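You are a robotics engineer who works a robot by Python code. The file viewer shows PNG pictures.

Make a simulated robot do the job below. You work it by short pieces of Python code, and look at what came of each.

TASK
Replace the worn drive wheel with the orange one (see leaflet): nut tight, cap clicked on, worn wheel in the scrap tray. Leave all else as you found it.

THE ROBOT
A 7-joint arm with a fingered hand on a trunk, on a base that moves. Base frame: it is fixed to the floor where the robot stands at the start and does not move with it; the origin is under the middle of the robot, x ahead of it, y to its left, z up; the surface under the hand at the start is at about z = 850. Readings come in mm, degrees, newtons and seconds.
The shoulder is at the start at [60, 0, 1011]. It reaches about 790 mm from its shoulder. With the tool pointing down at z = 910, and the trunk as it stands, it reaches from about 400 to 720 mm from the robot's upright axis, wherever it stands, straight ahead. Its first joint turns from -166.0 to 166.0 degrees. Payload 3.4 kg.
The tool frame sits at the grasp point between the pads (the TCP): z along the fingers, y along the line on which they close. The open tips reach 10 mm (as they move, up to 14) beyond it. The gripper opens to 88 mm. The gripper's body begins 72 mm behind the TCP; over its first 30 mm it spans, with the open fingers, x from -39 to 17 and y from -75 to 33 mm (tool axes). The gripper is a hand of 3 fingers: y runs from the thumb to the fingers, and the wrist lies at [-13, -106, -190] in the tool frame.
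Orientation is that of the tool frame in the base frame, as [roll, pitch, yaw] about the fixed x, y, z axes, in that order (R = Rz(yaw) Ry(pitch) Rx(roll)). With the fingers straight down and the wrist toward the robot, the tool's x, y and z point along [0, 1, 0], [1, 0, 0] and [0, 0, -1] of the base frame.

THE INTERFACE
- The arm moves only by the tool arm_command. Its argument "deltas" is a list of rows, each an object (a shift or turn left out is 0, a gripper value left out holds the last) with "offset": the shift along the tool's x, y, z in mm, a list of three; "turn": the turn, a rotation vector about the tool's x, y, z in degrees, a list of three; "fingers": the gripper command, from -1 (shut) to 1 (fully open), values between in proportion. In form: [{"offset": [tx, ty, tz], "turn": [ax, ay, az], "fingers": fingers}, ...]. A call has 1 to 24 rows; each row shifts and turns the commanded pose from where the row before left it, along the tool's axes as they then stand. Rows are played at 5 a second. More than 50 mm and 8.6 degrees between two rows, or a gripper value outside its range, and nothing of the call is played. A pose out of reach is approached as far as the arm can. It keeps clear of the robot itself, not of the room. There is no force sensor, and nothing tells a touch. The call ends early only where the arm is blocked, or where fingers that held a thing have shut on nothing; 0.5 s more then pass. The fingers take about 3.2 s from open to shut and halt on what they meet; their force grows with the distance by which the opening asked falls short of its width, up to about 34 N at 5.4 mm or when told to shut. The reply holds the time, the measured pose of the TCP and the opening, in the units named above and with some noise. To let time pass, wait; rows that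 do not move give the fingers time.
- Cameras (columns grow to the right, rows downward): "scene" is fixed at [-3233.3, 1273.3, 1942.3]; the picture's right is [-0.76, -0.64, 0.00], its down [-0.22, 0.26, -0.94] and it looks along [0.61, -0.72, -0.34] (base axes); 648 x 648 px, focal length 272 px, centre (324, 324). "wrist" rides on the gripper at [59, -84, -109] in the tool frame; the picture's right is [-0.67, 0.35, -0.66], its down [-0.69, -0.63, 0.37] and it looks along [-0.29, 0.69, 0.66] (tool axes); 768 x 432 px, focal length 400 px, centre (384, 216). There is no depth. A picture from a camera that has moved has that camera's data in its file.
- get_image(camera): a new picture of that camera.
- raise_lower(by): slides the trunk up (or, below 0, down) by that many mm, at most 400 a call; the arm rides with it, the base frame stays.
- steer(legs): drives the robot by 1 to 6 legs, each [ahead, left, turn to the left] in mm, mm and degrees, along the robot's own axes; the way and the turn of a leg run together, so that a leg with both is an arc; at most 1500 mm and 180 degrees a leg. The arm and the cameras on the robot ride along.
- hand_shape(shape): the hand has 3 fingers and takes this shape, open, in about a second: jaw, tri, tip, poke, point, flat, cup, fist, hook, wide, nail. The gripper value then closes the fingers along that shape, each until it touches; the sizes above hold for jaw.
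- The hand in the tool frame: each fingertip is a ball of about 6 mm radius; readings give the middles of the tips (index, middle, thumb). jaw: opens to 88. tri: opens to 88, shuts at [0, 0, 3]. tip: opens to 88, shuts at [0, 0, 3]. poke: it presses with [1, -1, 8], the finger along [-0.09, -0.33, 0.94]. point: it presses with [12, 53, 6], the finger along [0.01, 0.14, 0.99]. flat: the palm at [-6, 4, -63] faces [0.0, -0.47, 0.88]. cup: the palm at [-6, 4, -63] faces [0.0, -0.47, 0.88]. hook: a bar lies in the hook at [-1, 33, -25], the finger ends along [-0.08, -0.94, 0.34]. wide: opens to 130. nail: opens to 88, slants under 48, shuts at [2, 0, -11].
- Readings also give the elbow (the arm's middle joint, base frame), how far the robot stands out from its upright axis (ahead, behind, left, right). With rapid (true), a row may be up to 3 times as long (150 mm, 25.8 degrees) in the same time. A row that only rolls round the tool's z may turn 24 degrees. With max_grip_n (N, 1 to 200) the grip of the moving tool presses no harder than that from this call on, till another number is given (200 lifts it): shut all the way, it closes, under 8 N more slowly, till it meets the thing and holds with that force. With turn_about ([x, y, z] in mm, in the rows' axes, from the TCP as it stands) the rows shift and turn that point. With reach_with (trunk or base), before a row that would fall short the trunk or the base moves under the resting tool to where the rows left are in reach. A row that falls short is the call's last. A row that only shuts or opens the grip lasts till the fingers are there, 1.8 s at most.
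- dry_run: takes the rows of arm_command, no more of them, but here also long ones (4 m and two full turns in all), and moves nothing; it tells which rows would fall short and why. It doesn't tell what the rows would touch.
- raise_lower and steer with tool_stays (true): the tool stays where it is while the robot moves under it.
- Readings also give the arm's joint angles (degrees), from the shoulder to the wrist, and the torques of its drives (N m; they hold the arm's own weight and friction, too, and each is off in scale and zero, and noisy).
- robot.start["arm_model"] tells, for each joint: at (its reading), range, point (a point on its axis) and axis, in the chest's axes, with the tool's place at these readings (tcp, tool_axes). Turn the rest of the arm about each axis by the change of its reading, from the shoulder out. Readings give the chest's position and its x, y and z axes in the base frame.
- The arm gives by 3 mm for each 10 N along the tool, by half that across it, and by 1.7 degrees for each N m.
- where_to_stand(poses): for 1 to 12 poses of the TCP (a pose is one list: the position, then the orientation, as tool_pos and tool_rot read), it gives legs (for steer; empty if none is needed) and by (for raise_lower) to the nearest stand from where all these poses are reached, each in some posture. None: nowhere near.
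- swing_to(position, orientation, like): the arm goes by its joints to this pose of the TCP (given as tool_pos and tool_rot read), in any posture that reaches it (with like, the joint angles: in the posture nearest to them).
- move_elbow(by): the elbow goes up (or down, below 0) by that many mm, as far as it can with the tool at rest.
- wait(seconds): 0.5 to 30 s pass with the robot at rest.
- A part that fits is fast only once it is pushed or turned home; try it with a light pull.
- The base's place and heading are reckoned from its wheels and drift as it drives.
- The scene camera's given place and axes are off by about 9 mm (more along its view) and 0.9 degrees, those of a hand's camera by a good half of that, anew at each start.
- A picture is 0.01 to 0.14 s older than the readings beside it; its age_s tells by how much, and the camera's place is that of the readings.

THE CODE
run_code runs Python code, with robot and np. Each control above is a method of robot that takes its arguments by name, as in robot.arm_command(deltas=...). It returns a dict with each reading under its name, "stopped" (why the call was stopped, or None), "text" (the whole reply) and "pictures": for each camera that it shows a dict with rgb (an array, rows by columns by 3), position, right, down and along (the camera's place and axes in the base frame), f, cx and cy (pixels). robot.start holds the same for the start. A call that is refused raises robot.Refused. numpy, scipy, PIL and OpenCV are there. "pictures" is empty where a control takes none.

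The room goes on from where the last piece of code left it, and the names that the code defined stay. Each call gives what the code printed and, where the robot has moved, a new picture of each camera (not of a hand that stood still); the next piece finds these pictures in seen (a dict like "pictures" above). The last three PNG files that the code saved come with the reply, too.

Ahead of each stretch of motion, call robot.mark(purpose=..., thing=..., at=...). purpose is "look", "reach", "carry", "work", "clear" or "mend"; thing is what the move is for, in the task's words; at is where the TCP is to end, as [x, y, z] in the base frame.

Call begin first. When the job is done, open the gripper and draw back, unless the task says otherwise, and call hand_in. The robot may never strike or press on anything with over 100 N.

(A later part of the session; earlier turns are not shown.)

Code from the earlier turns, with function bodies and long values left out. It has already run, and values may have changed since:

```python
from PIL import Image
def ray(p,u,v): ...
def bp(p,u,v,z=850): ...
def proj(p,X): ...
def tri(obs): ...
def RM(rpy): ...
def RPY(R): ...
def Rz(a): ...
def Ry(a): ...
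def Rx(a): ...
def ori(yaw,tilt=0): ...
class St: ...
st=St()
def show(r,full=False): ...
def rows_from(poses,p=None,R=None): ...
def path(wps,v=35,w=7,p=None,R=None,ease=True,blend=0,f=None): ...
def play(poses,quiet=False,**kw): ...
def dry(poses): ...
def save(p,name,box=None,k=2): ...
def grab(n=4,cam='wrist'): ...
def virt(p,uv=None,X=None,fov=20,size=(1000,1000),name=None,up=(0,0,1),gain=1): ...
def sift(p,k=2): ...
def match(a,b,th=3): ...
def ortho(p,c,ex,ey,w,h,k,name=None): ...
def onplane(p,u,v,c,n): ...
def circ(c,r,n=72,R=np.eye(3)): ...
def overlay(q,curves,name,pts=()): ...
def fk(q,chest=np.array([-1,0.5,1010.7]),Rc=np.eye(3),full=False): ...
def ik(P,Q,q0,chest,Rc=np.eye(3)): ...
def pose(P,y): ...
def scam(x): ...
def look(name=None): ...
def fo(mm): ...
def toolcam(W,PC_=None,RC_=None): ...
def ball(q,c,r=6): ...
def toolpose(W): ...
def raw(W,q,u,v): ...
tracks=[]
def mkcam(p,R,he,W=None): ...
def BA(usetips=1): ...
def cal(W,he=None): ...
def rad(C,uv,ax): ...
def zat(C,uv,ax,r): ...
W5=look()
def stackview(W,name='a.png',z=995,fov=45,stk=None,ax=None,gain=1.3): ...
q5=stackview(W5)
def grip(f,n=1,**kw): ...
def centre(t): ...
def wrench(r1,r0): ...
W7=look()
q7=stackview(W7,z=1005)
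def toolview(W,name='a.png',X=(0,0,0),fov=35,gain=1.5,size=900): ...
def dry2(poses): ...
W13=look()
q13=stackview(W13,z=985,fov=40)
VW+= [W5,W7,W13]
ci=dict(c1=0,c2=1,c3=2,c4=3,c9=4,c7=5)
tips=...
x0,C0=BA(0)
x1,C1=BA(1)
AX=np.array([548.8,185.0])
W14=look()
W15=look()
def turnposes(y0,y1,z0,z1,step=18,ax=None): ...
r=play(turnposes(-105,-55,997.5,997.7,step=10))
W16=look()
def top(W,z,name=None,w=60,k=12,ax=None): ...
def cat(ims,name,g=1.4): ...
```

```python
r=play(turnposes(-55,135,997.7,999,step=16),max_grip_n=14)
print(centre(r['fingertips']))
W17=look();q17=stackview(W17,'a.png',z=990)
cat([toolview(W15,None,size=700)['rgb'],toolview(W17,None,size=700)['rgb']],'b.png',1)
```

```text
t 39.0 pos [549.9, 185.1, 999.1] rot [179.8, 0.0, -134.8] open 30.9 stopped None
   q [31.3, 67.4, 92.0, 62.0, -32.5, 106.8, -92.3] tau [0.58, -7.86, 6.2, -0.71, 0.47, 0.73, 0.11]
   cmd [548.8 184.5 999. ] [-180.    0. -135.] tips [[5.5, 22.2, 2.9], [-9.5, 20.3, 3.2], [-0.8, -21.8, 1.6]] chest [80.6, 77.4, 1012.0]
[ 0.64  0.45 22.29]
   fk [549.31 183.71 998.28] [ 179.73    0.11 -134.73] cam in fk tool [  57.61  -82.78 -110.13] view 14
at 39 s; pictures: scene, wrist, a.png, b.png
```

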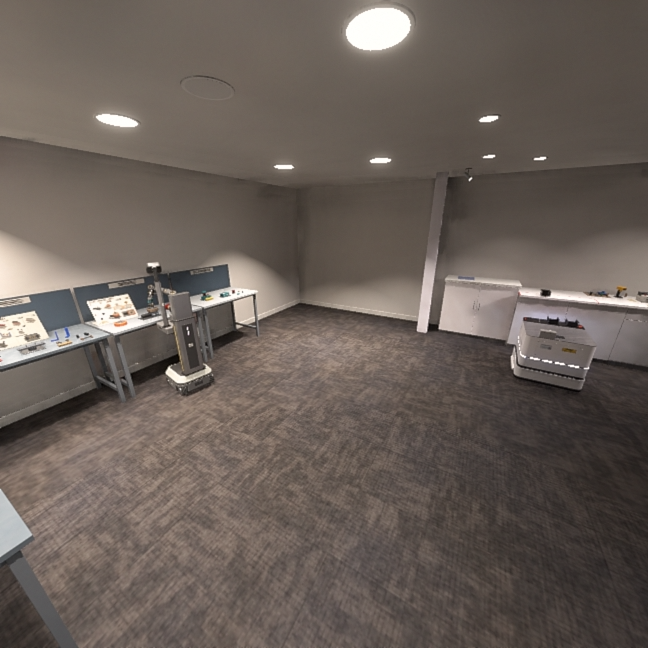

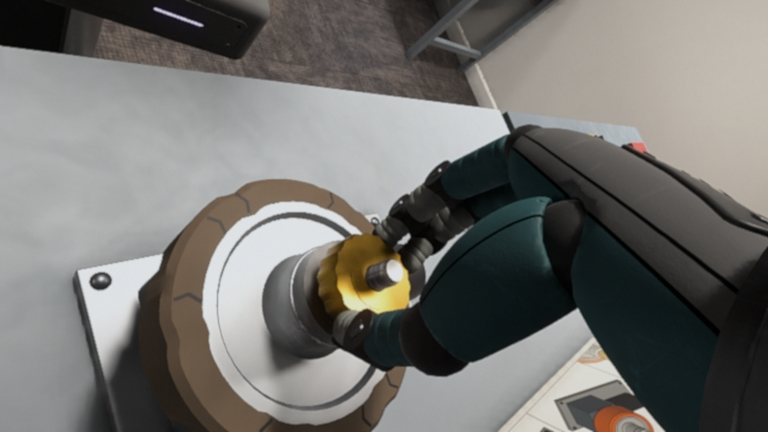

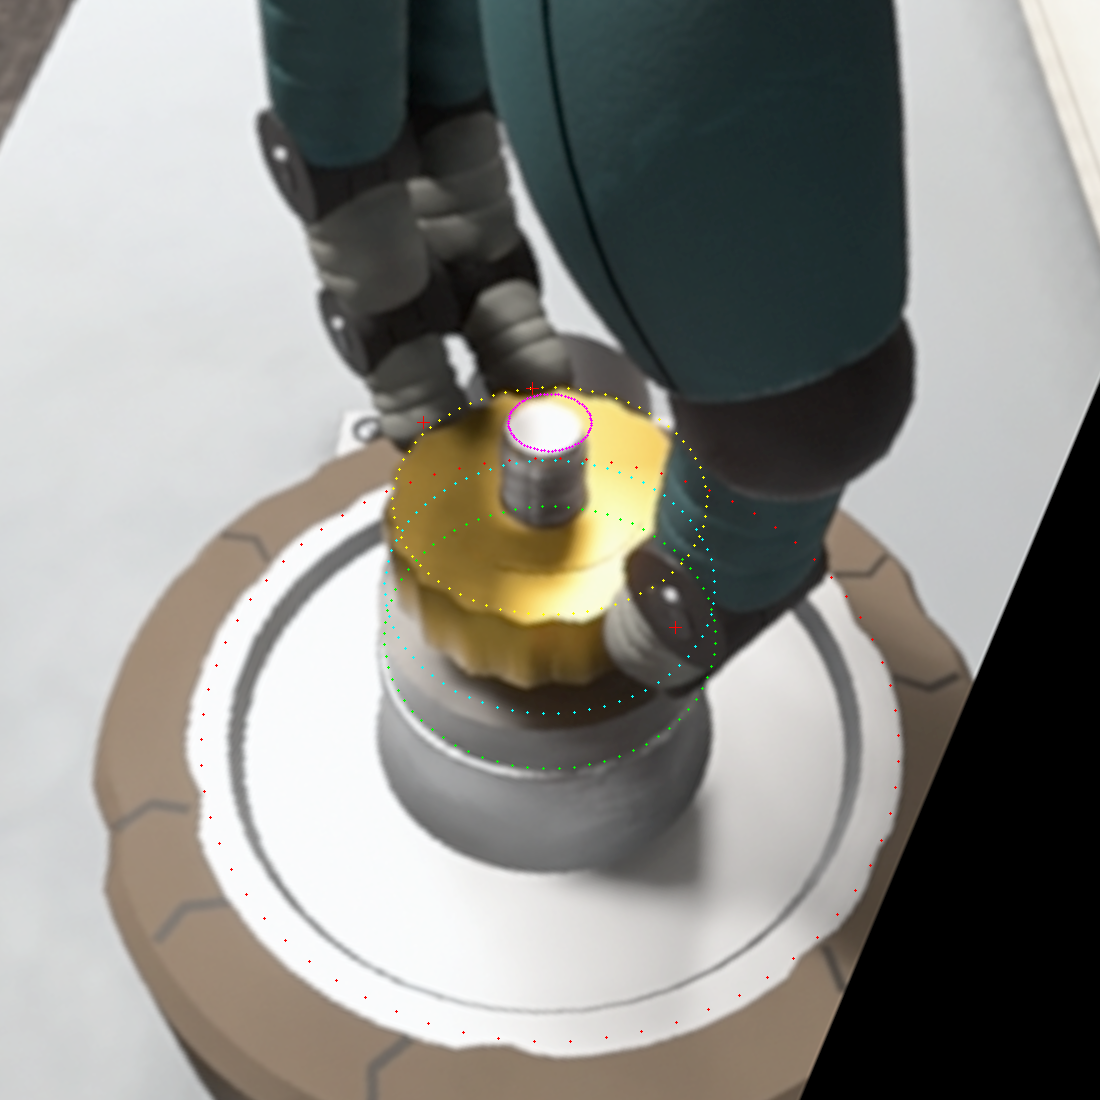

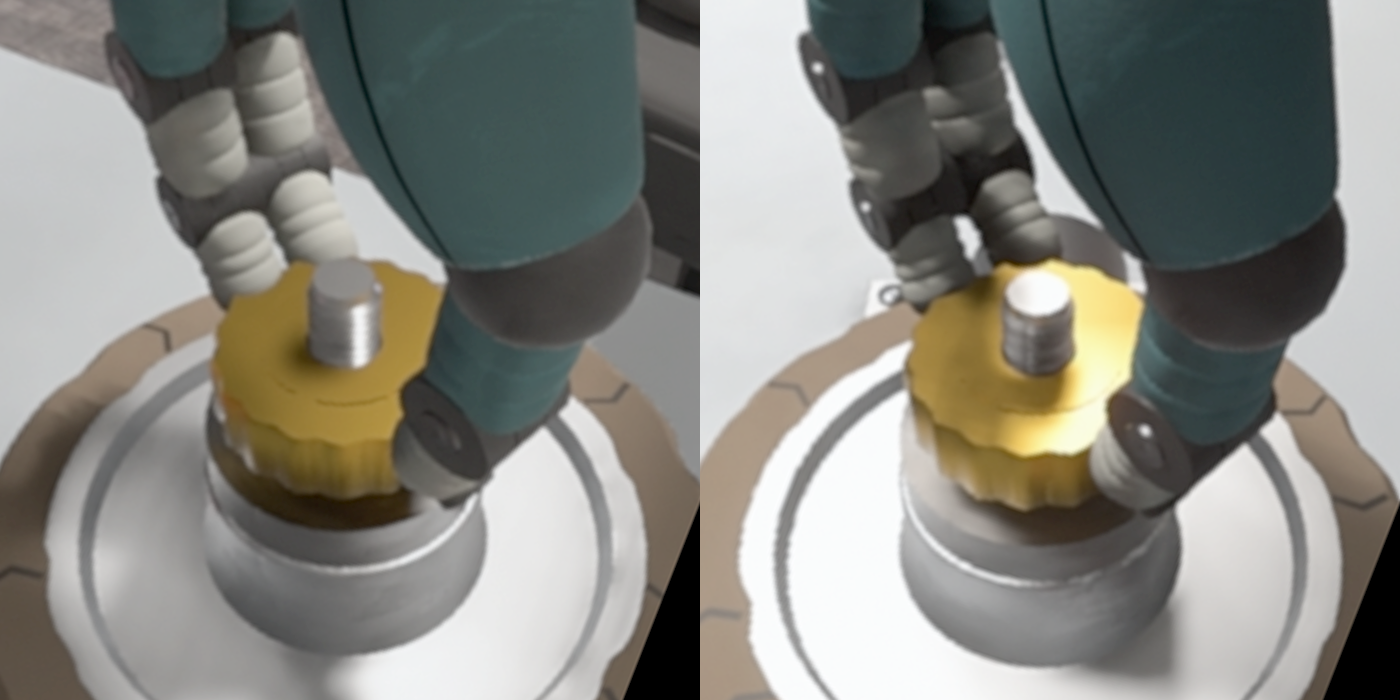

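```python
Y0,Y1=-110,140
def curyaw(): 
    y=st.R[:,1];return np.degrees(np.arctan2(y[1],y[0]))
def rewind(y1,z,op=46,N=14,close=True):
    y0=curyaw()
    ps=[[st.p.copy(),st.R.copy(),fo(op)]]+turnposes(y0,y1,st.p[2],z,step=22,ax=AXC)
    if close: ps+=[[ps[-1][0],ps[-1][1],-1]]
    return play(ps,max_grip_n=N,quiet=True)
AXC=np.array([548.6,184.5])
robot.mark(purpose='work',thing='nut',at=[548.8,185,1002])
r=rewind(Y0,998);show(r)
if not r['stopped']:
    Wa=look()
    r=play(turnposes(Y0,Y1,998,1002,step=20,ax=AXC));print(centre(r['fingertips']),wrench(r,W17['r']))
    W18=look();q18=stackview(W18,'a.png',z=990)
    cat([toolview(W,None,size=520,fov=24)['rgb'] for W in(W15,Wa,W18)],'b.png',1)
```

```text
t 45.1 pos [548.9, 185.7, 998.0] rot [179.7, -0.2, -20.0] open 30.3 stopped None
   q [120.6, -44.9, 121.4, 67.7, 3.6, 102.4, 114.5] tau [-0.18, 6.32, -4.06, -3.88, -0.21, -0.05, -0.03]
   cmd [548.6 184.5 998. ] [180.   0. -20.] tips [[4.2, 20.8, 4.9], [-9.5, 20.3, 3.2], [-0.3, -22.8, 2.0]] chest [80.8, 77.1, 1011.0]
   fk [549.02 183.54 998.13] [179.83  -0.09 -19.93] cam in fk tool [  57.94  -84.93 -109.84] view 15
t 48.6 pos [548.4, 185.9, 1000.8] rot [180.0, 0.1, -130.2] open 28.4 stopped None
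   q [28.8, 69.0, 93.9, 59.4, -35.3, 110.8, -95.0] tau [0.41, -8.72, 7.08, -1.35, 0.41, 0.0, -0.01]
   cmd [ 548.6  184.5 1002. ] [-180.    0. -130.] tips [[4.2, 20.8, 4.9], [-9.5, 20.3, 3.2], [-0.3, -22.8, 2.0]] chest [81.2, 76.8, 1011.2]
[-1.88 -0.6  22.25] (array([3.92, 1.35, 2.47]), array([3.96, 1.35, 2.48, 0.02]))
   fk [548.84 184.29 999.47] [ 179.86    0.18 -129.99] cam in fk tool [  57.75  -82.62 -111.02] view 16
at 49 s; pictures: scene, wrist, a.png, b.png
```

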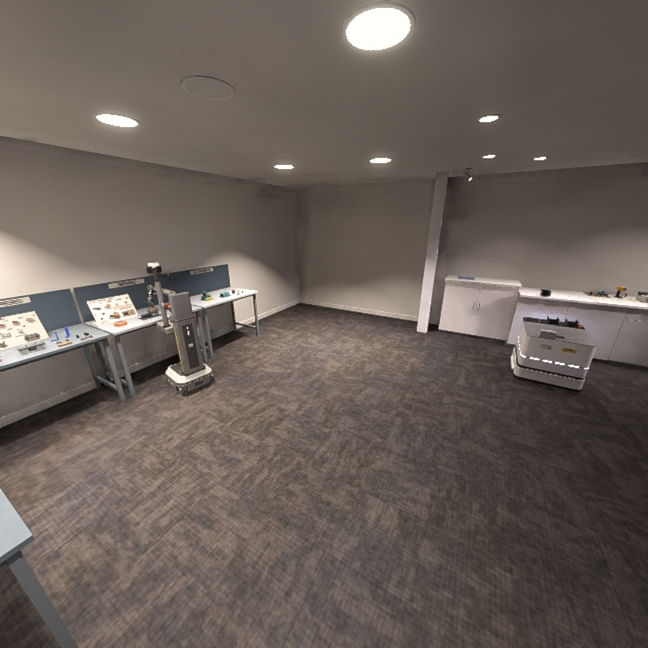

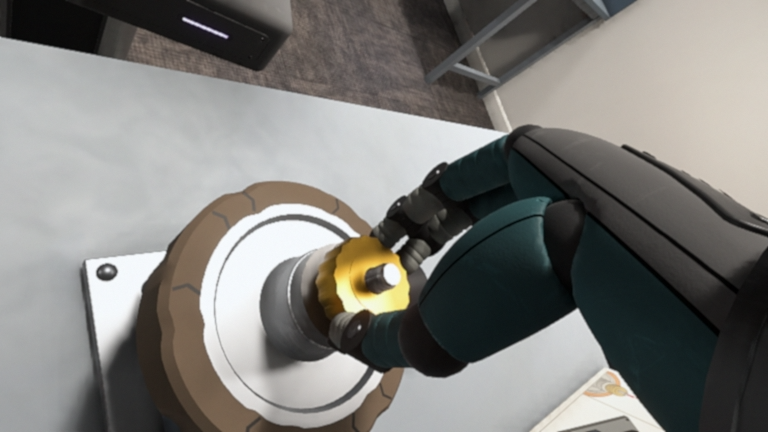

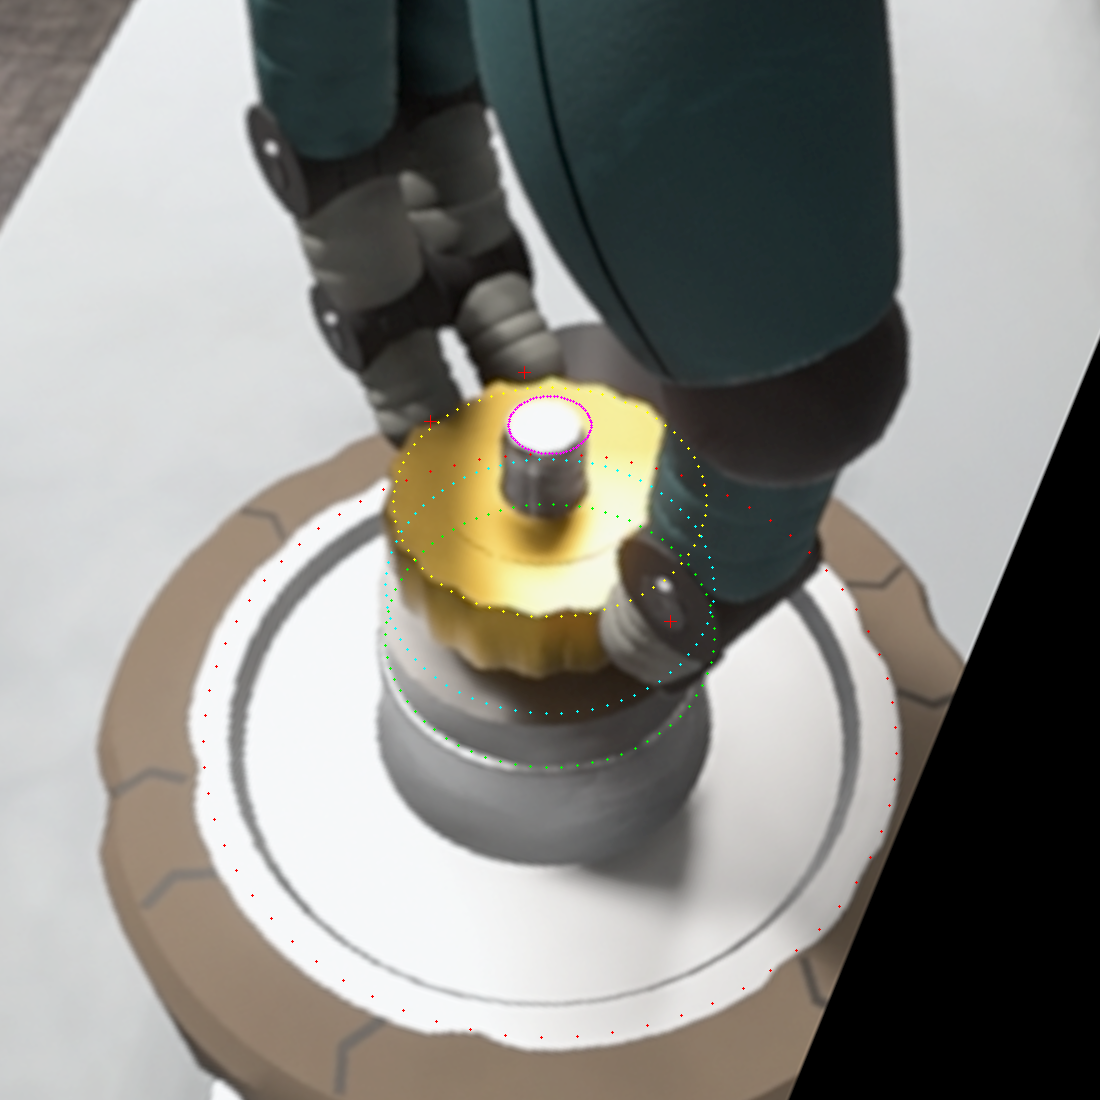

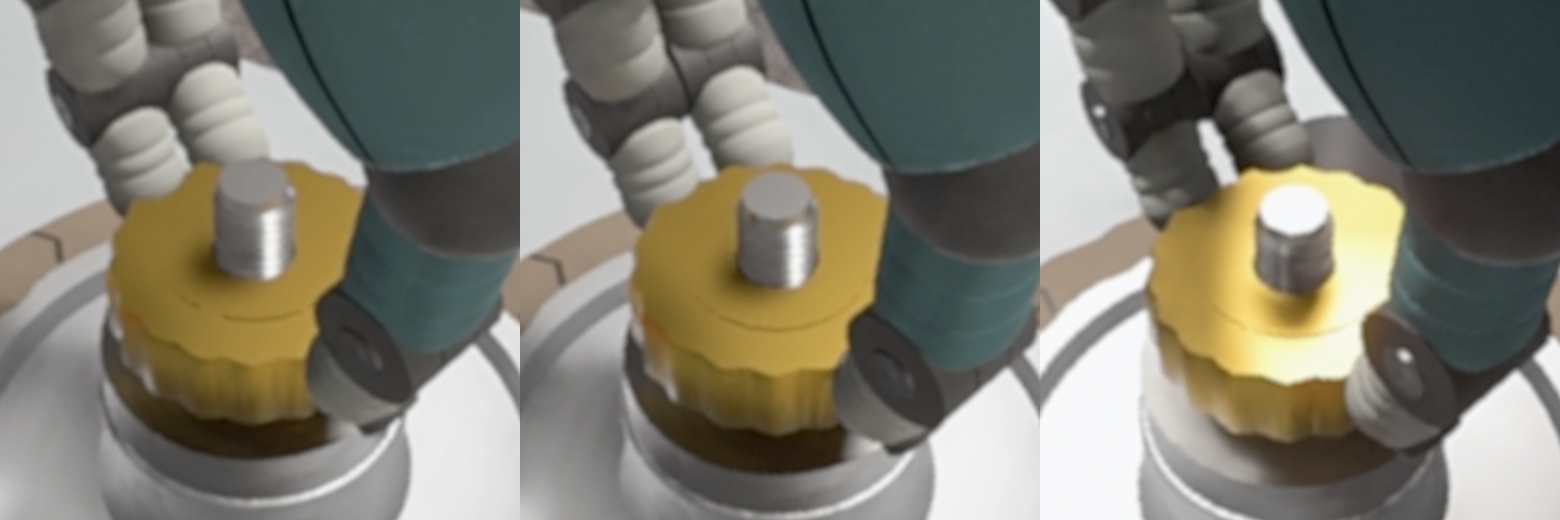

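```python
ends=[W17,W18]
def unstroke(z):
    robot.mark(purpose='work',thing='nut',at=[548.8,185,z+4.5])
    r=rewind(Y0,z)
    if r['stopped']: show(r);return
    Wa=look()
    r=play(turnposes(Y0,Y1,z,z+4.5,step=20,ax=AXC));print(centre(r['fingertips']),wrench(r,W18['r']))
    W=look();stackview(W,'a.png',z=990);ends.append(W)
    cat([toolview(W,None,size=520,fov=24)['rgb'] for W in(ends[-2],Wa,W)],'b.png',1)
unstroke(998.7)
```

```text
fk [548.99 183.36 998.1 ] [179.7   -0.1  -19.87] cam in fk tool [  58.22  -86.9  -110.86] view 17
t 57.4 pos [549.3, 186.0, 999.6] rot [179.7, -0.2, -129.7] open 28.6 stopped None
   q [27.8, 69.0, 93.6, 58.1, -35.2, 111.6, -95.2] tau [-1.5, -7.46, 5.96, -1.16, 0.42, -0.66, -0.26]
   cmd [ 548.6  184.5 1003.2] [-180.    0. -130.] tips [[6.4, 20.8, 4.2], [-10.5, 20.6, 2.4], [1.9, -23.1, 1.8]] chest [79.8, 76.5, 1011.3]
[-1.8  -0.54 22.86] (array([ 0.6 ,  3.49, -4.5 ]), array([ 0.98,  3.43, -4.37,  0.16]))
   fk [ 549.37  185.73 1000.45] [ 179.57   -0.14 -129.65] cam in fk tool [  59.34  -83.25 -110.53] view 18
at 57 s; pictures: scene, wrist, a.png, b.png
```

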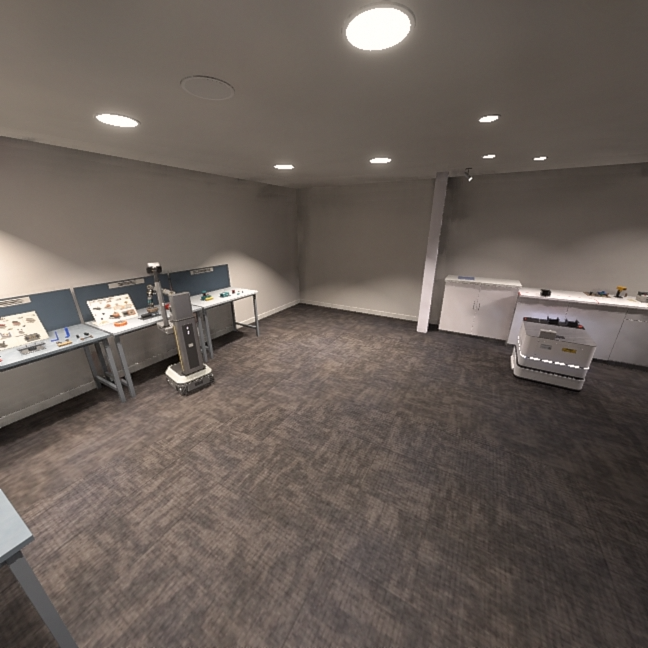

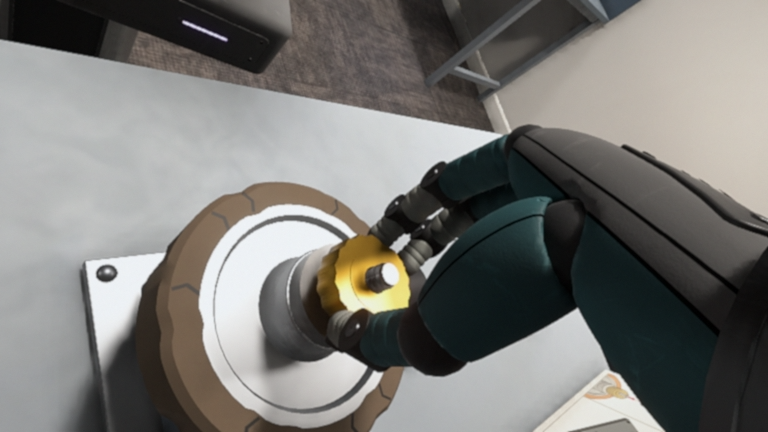

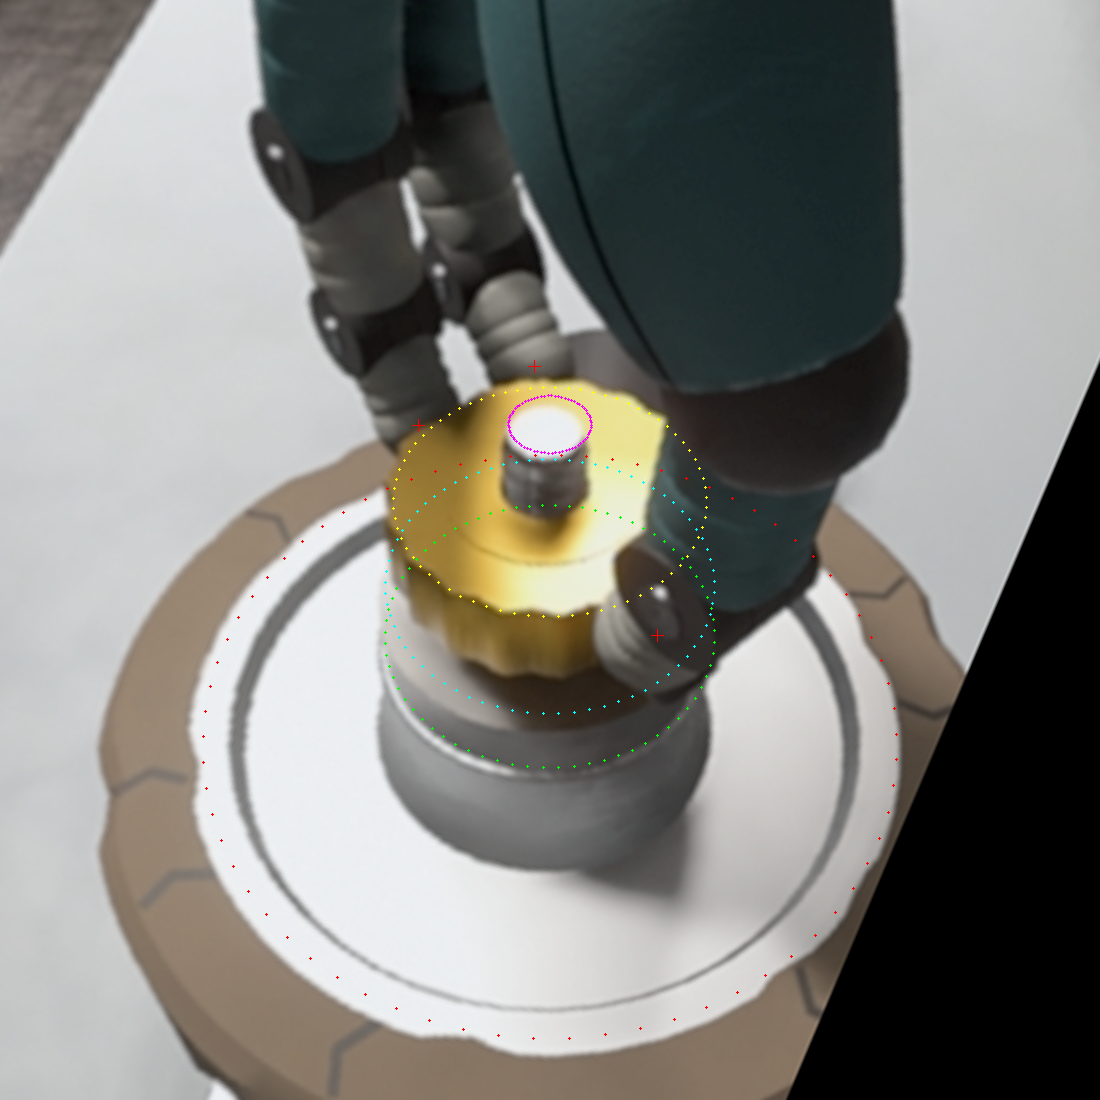

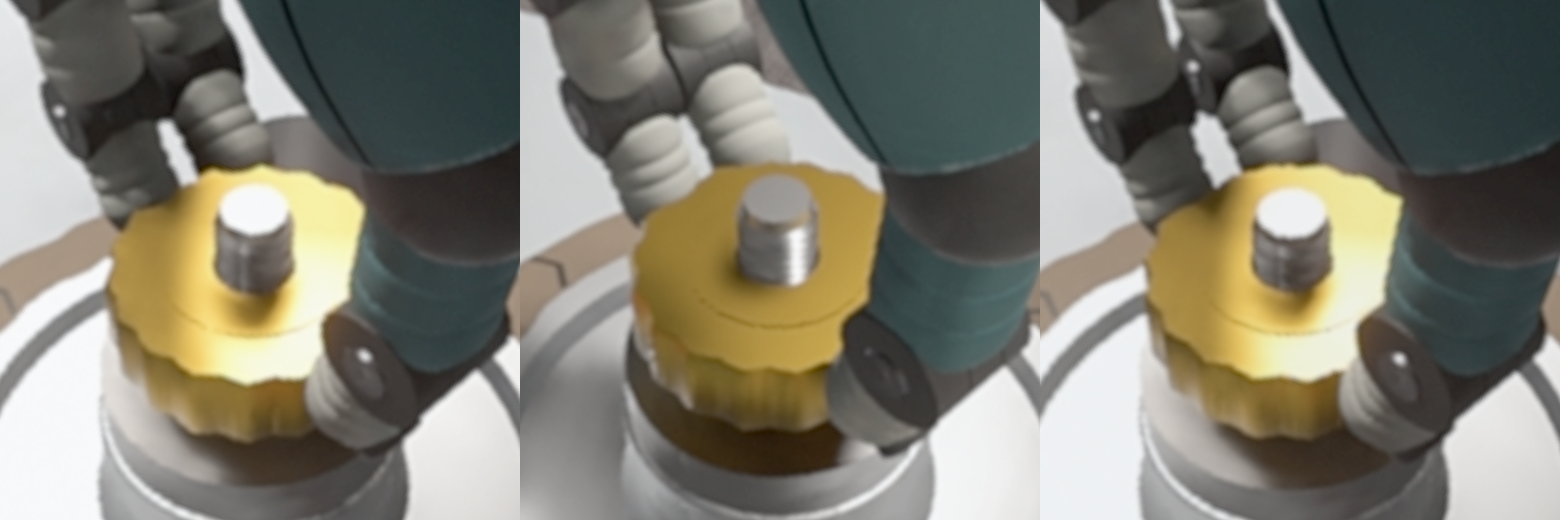

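```python
unstroke(999.6)
```

```text
fk [548.91 184.94 998.14] [179.92   0.3  -19.69] cam in fk tool [  57.48  -84.52 -108.78] view 19
t 66.3 pos [549.8, 185.1, 1000.9] rot [179.9, -0.1, -129.7] open 29.3 stopped None
   q [27.9, 67.4, 91.2, 58.1, -33.1, 110.9, -96.4] tau [-2.38, -8.18, 7.19, -1.36, 1.05, -0.6, -0.24]
   cmd [ 548.6  184.5 1004.1] [-180.    0. -130.] tips [[5.7, 22.2, 3.0], [-8.5, 20.1, 3.4], [2.1, -22.4, 2.7]] chest [79.9, 75.3, 1011.5]
[ 1.72  0.08 22.48] (array([-0.48,  4.73, -1.12]), array([-0.07,  4.67, -0.97,  0.18]))
   fk [ 549.54  185.37 1000.94] [ 179.72   -0.09 -129.62] cam in fk tool [  57.91  -83.04 -110.68] view 20
at 66 s; pictures: scene, wrist, a.png, b.png
```

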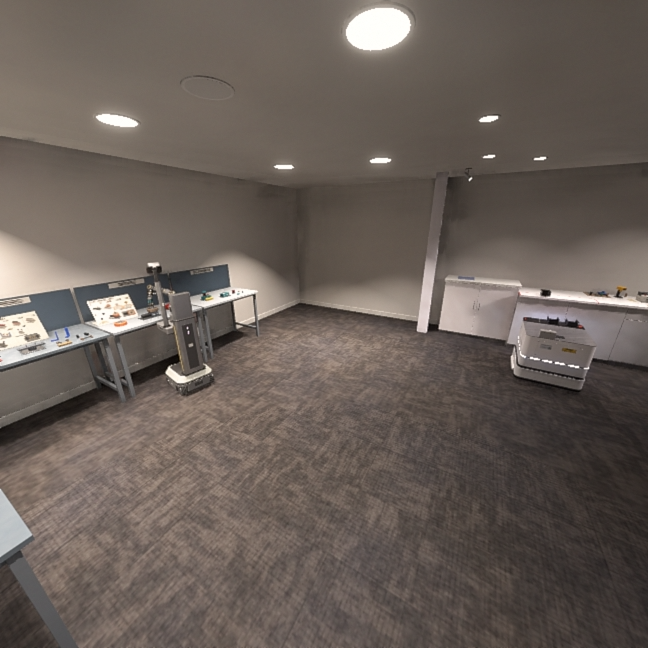

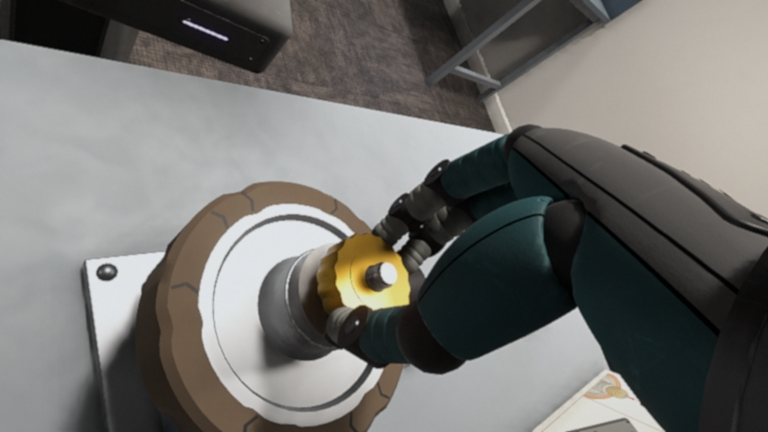

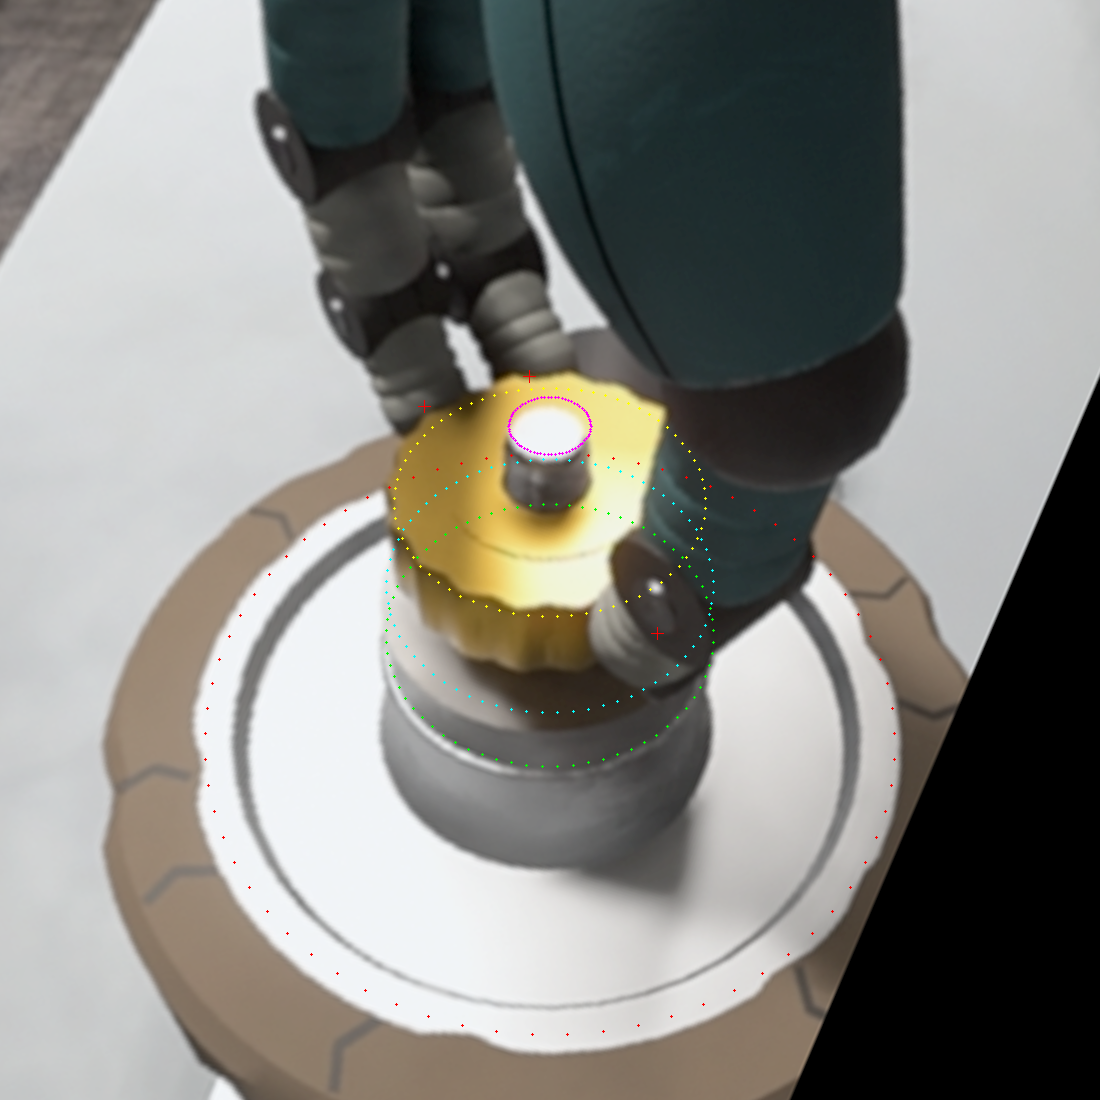

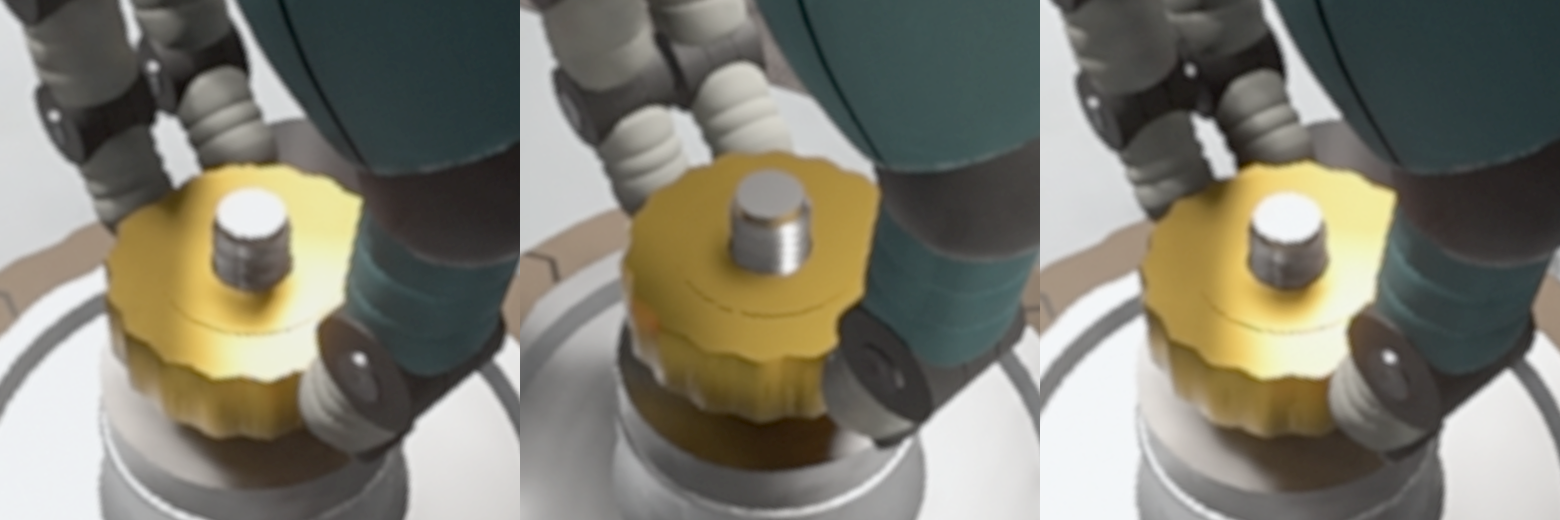

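```python
unstroke(1001.3)
```

```text
fk [ 549.88  184.11 1001.49] [179.92   0.34 -19.74] cam in fk tool [  58.08  -84.65 -110.57] view 21
t 75.1 pos [548.2, 185.4, 1004.7] rot [179.8, -0.1, -129.7] open 29.0 stopped None
   q [27.9, 68.7, 93.8, 57.9, -35.0, 111.8, -95.3] tau [-1.16, -8.48, 6.75, -1.87, 0.51, -0.34, -0.17]
   cmd [ 548.6  184.5 1005.8] [-180.    0. -130.] tips [[5.4, 21.4, 2.6], [-10.4, 19.2, 3.1], [1.5, -22.2, 3.1]] chest [79.7, 76.2, 1010.5]
[ 0.34 -0.12 22.11] (array([ 0.72,  1.85, -0.9 ]), array([ 1.01,  1.8 , -0.8 ,  0.12]))
   fk [ 549.29  185.01 1003.7 ] [ 179.6     0.14 -129.61] cam in fk tool [  58.16  -81.74 -109.71] view 22
at 75 s; pictures: scene, wrist, a.png, b.png
```

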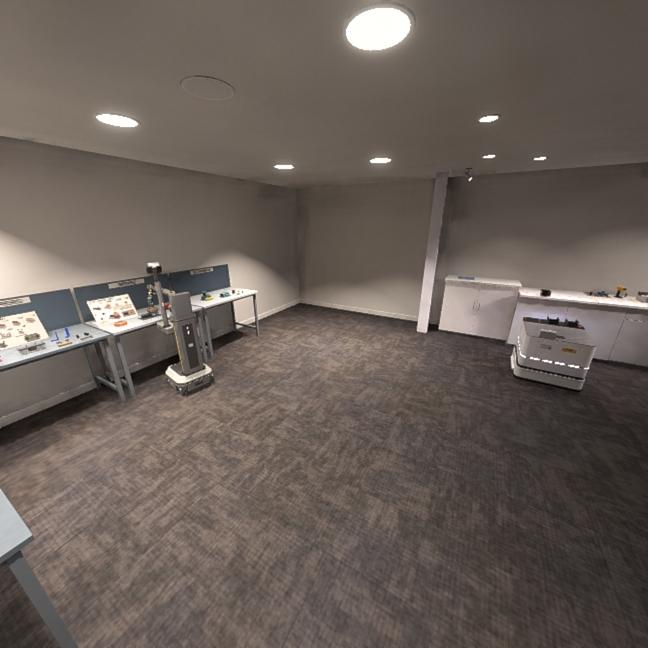

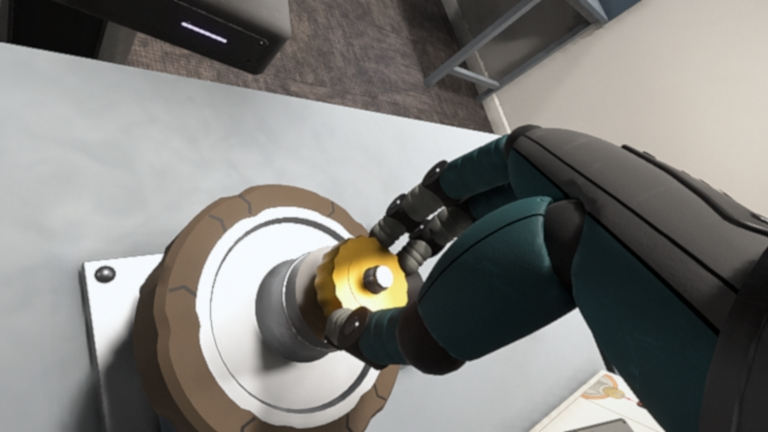

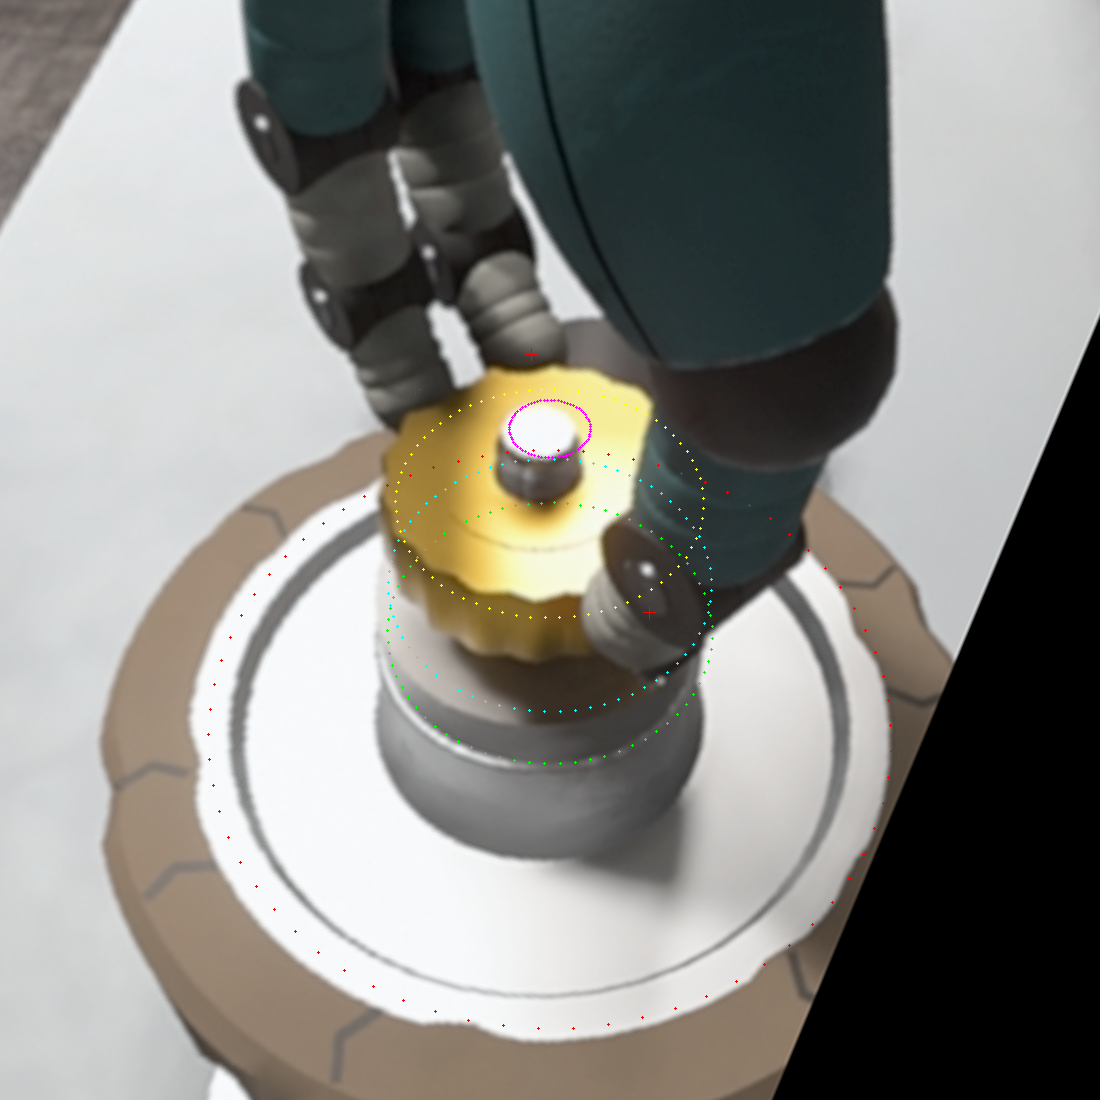

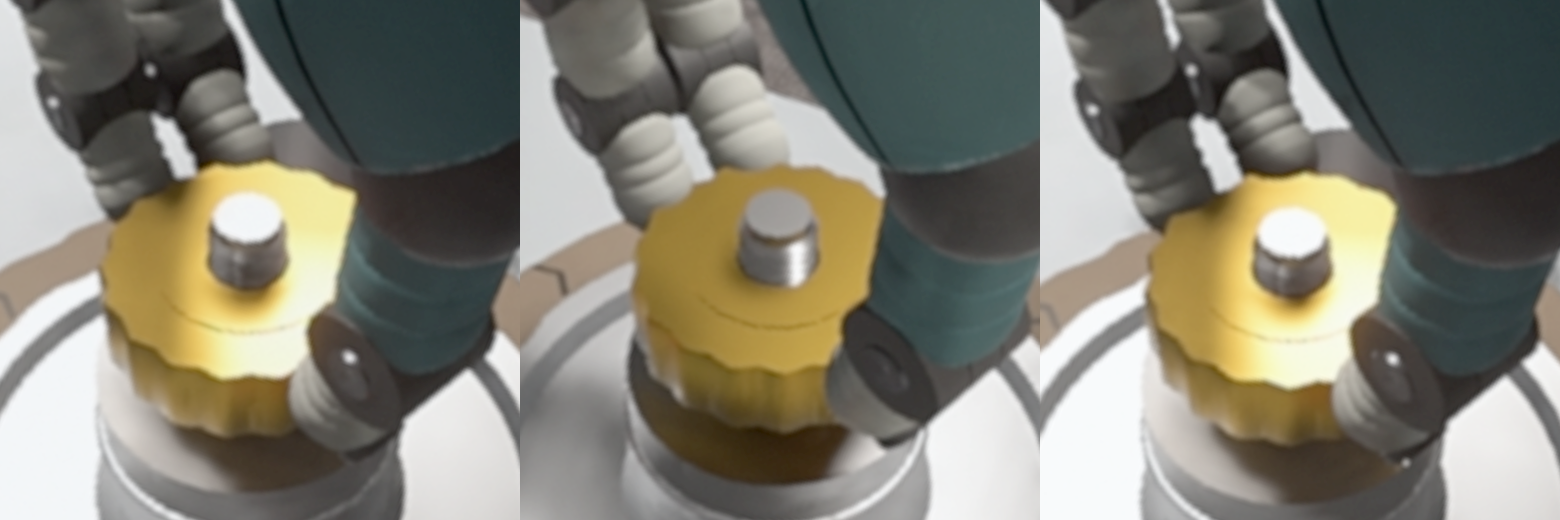

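```python
unstroke(1001.8)
```

```text
fk [ 549.19  184.42 1002.47] [179.96   0.24 -19.86] cam in fk tool [  56.05  -84.86 -109.52] view 23
t 83.9 pos [548.9, 186.6, 1005.4] rot [179.8, 0.2, -130.2] open 29.3 stopped None
   q [27.8, 69.1, 94.6, 57.9, -35.7, 111.8, -94.6] tau [-1.49, -8.02, 6.28, -0.96, 0.64, -0.32, -0.13]
   cmd [ 548.6  184.5 1006.3] [-180.    0. -130.] tips [[5.4, 21.7, 3.2], [-8.9, 20.8, 3.1], [1.9, -21.1, 2.8]] chest [81.3, 75.7, 1010.7]
[-0.45  0.64 21.86] (array([-1.06,  2.9 , -3.13]), array([-0.85,  2.87, -3.06,  0.09]))
   fk [ 549.61  186.07 1004.23] [ 179.7     0.16 -129.96] cam in fk tool [  58.14  -82.68 -110.67] view 24
at 84 s; pictures: scene, wrist, a.png, b.png
```

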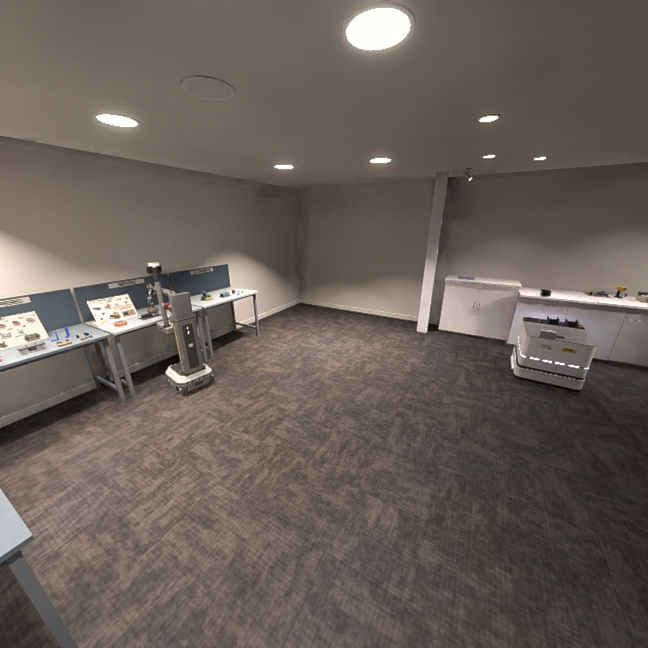

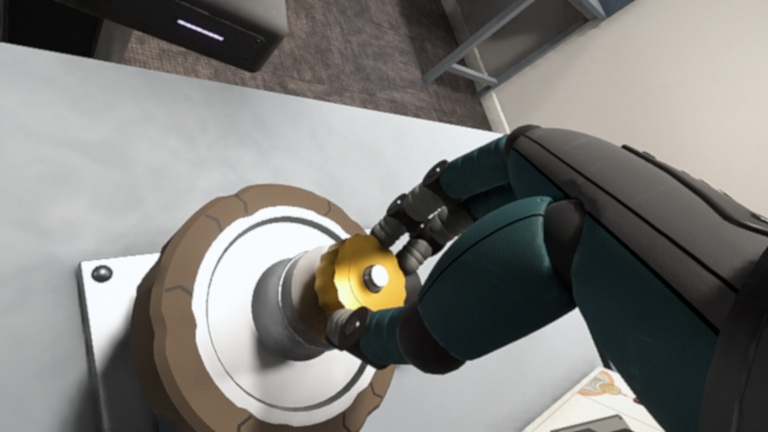

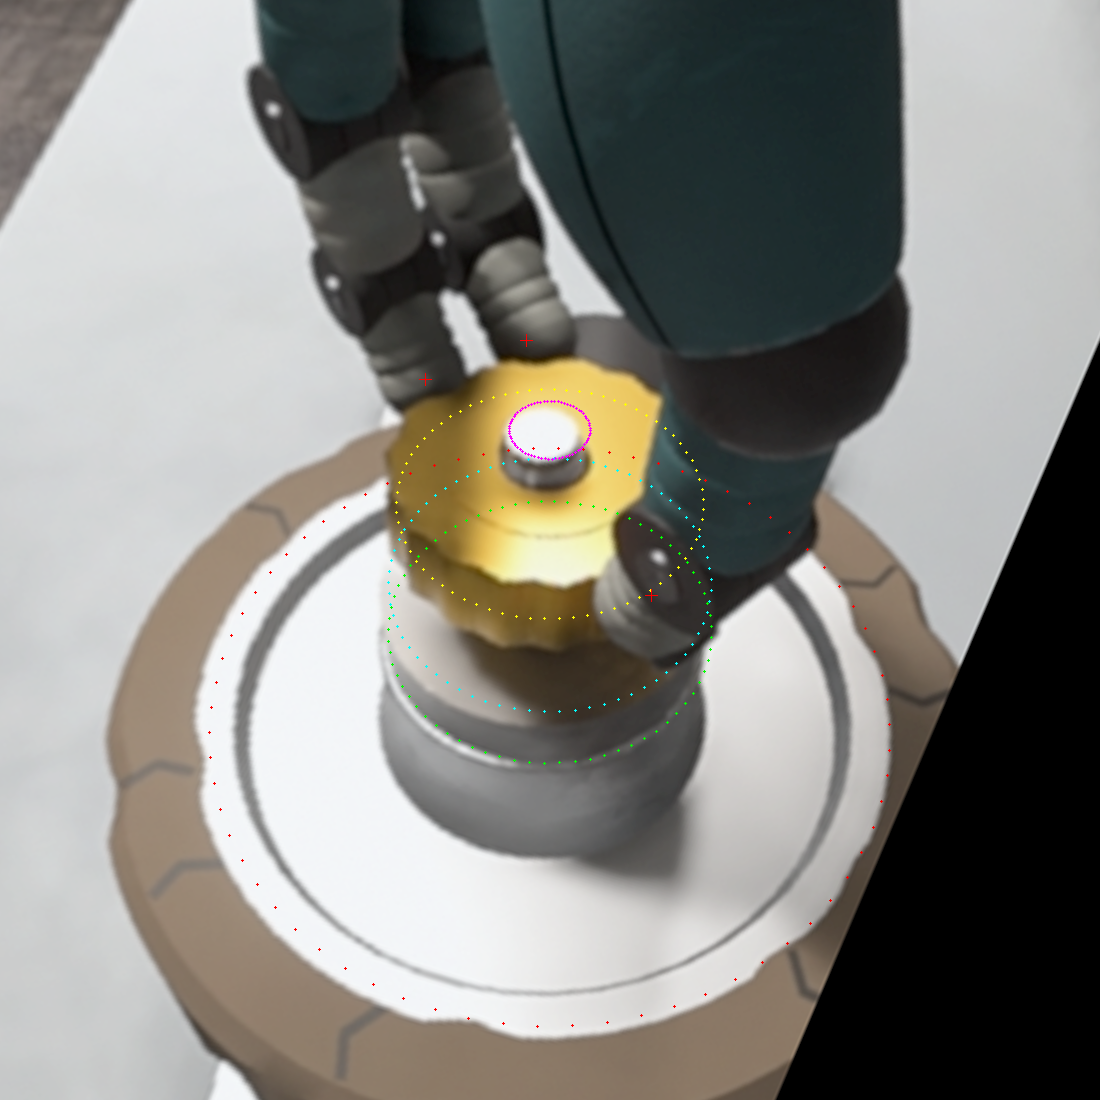

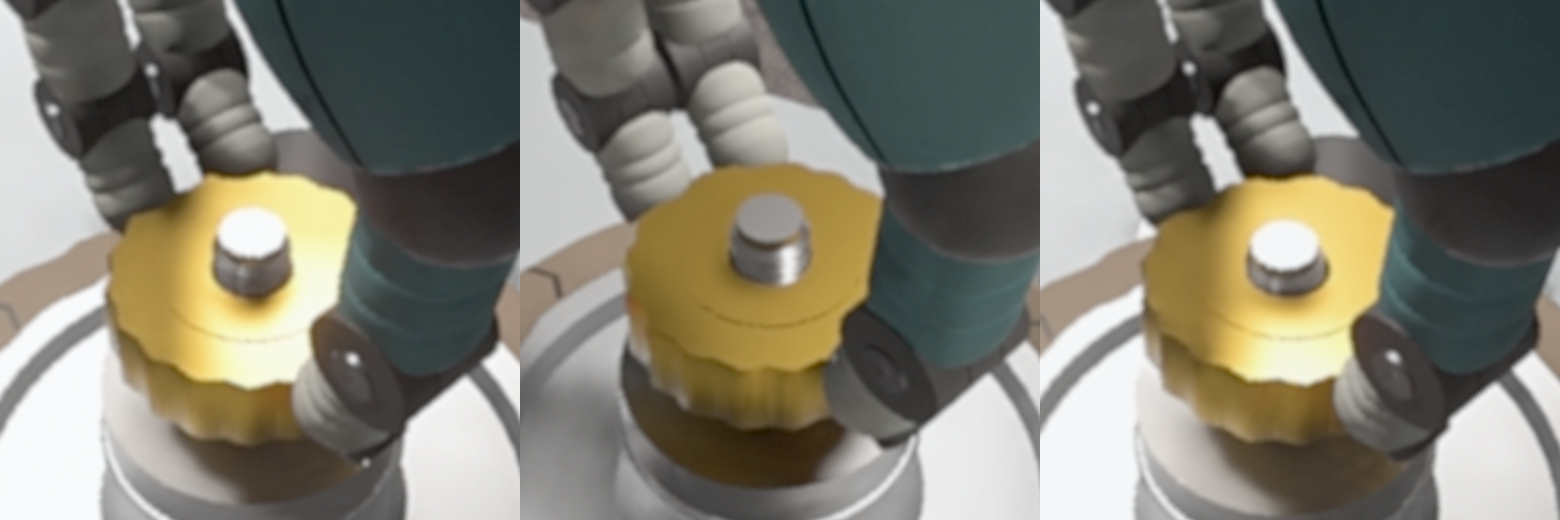

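```python
robot.mark(purpose='carry',thing='nut',at=[548.6,184.5,1040])
r=play(path([((*AXC,1012),ori(140))],v=3,ease=False));print(wrench(r,W18['r']))
W19=look();stackview(W19,'a.png',z=990)
cat([toolview(W,None,size=520,fov=24)['rgb'] for W in(ends[-1],W19)],'b.png',1)
```

```text
t 84.9 pos [548.4, 185.3, 1014.1] rot [179.8, 0.2, -130.1] open 29.4 stopped None
   q [27.4, 68.2, 94.8, 56.6, -35.2, 113.0, -94.5] tau [-0.94, -8.46, 6.57, -1.4, 0.64, -0.06, -0.02]
   cmd [ 548.6  184.5 1012. ] [ 180.    0. -130.] tips [[5.4, 21.7, 3.2], [-10.8, 19.5, 2.0], [-1.2, -22.2, 2.2]] chest [81.4, 76.0, 1010.6]
(array([-1.2 ,  1.46, -1.31]), array([-1.18,  1.46, -1.3 ,  0.01]))
   fk [ 548.95  184.23 1013.21] [ 179.78    0.1  -129.92] cam in fk tool [  57.78  -83.22 -111.11] view 25
at 85 s; pictures: scene, wrist, a.png, b.png
```

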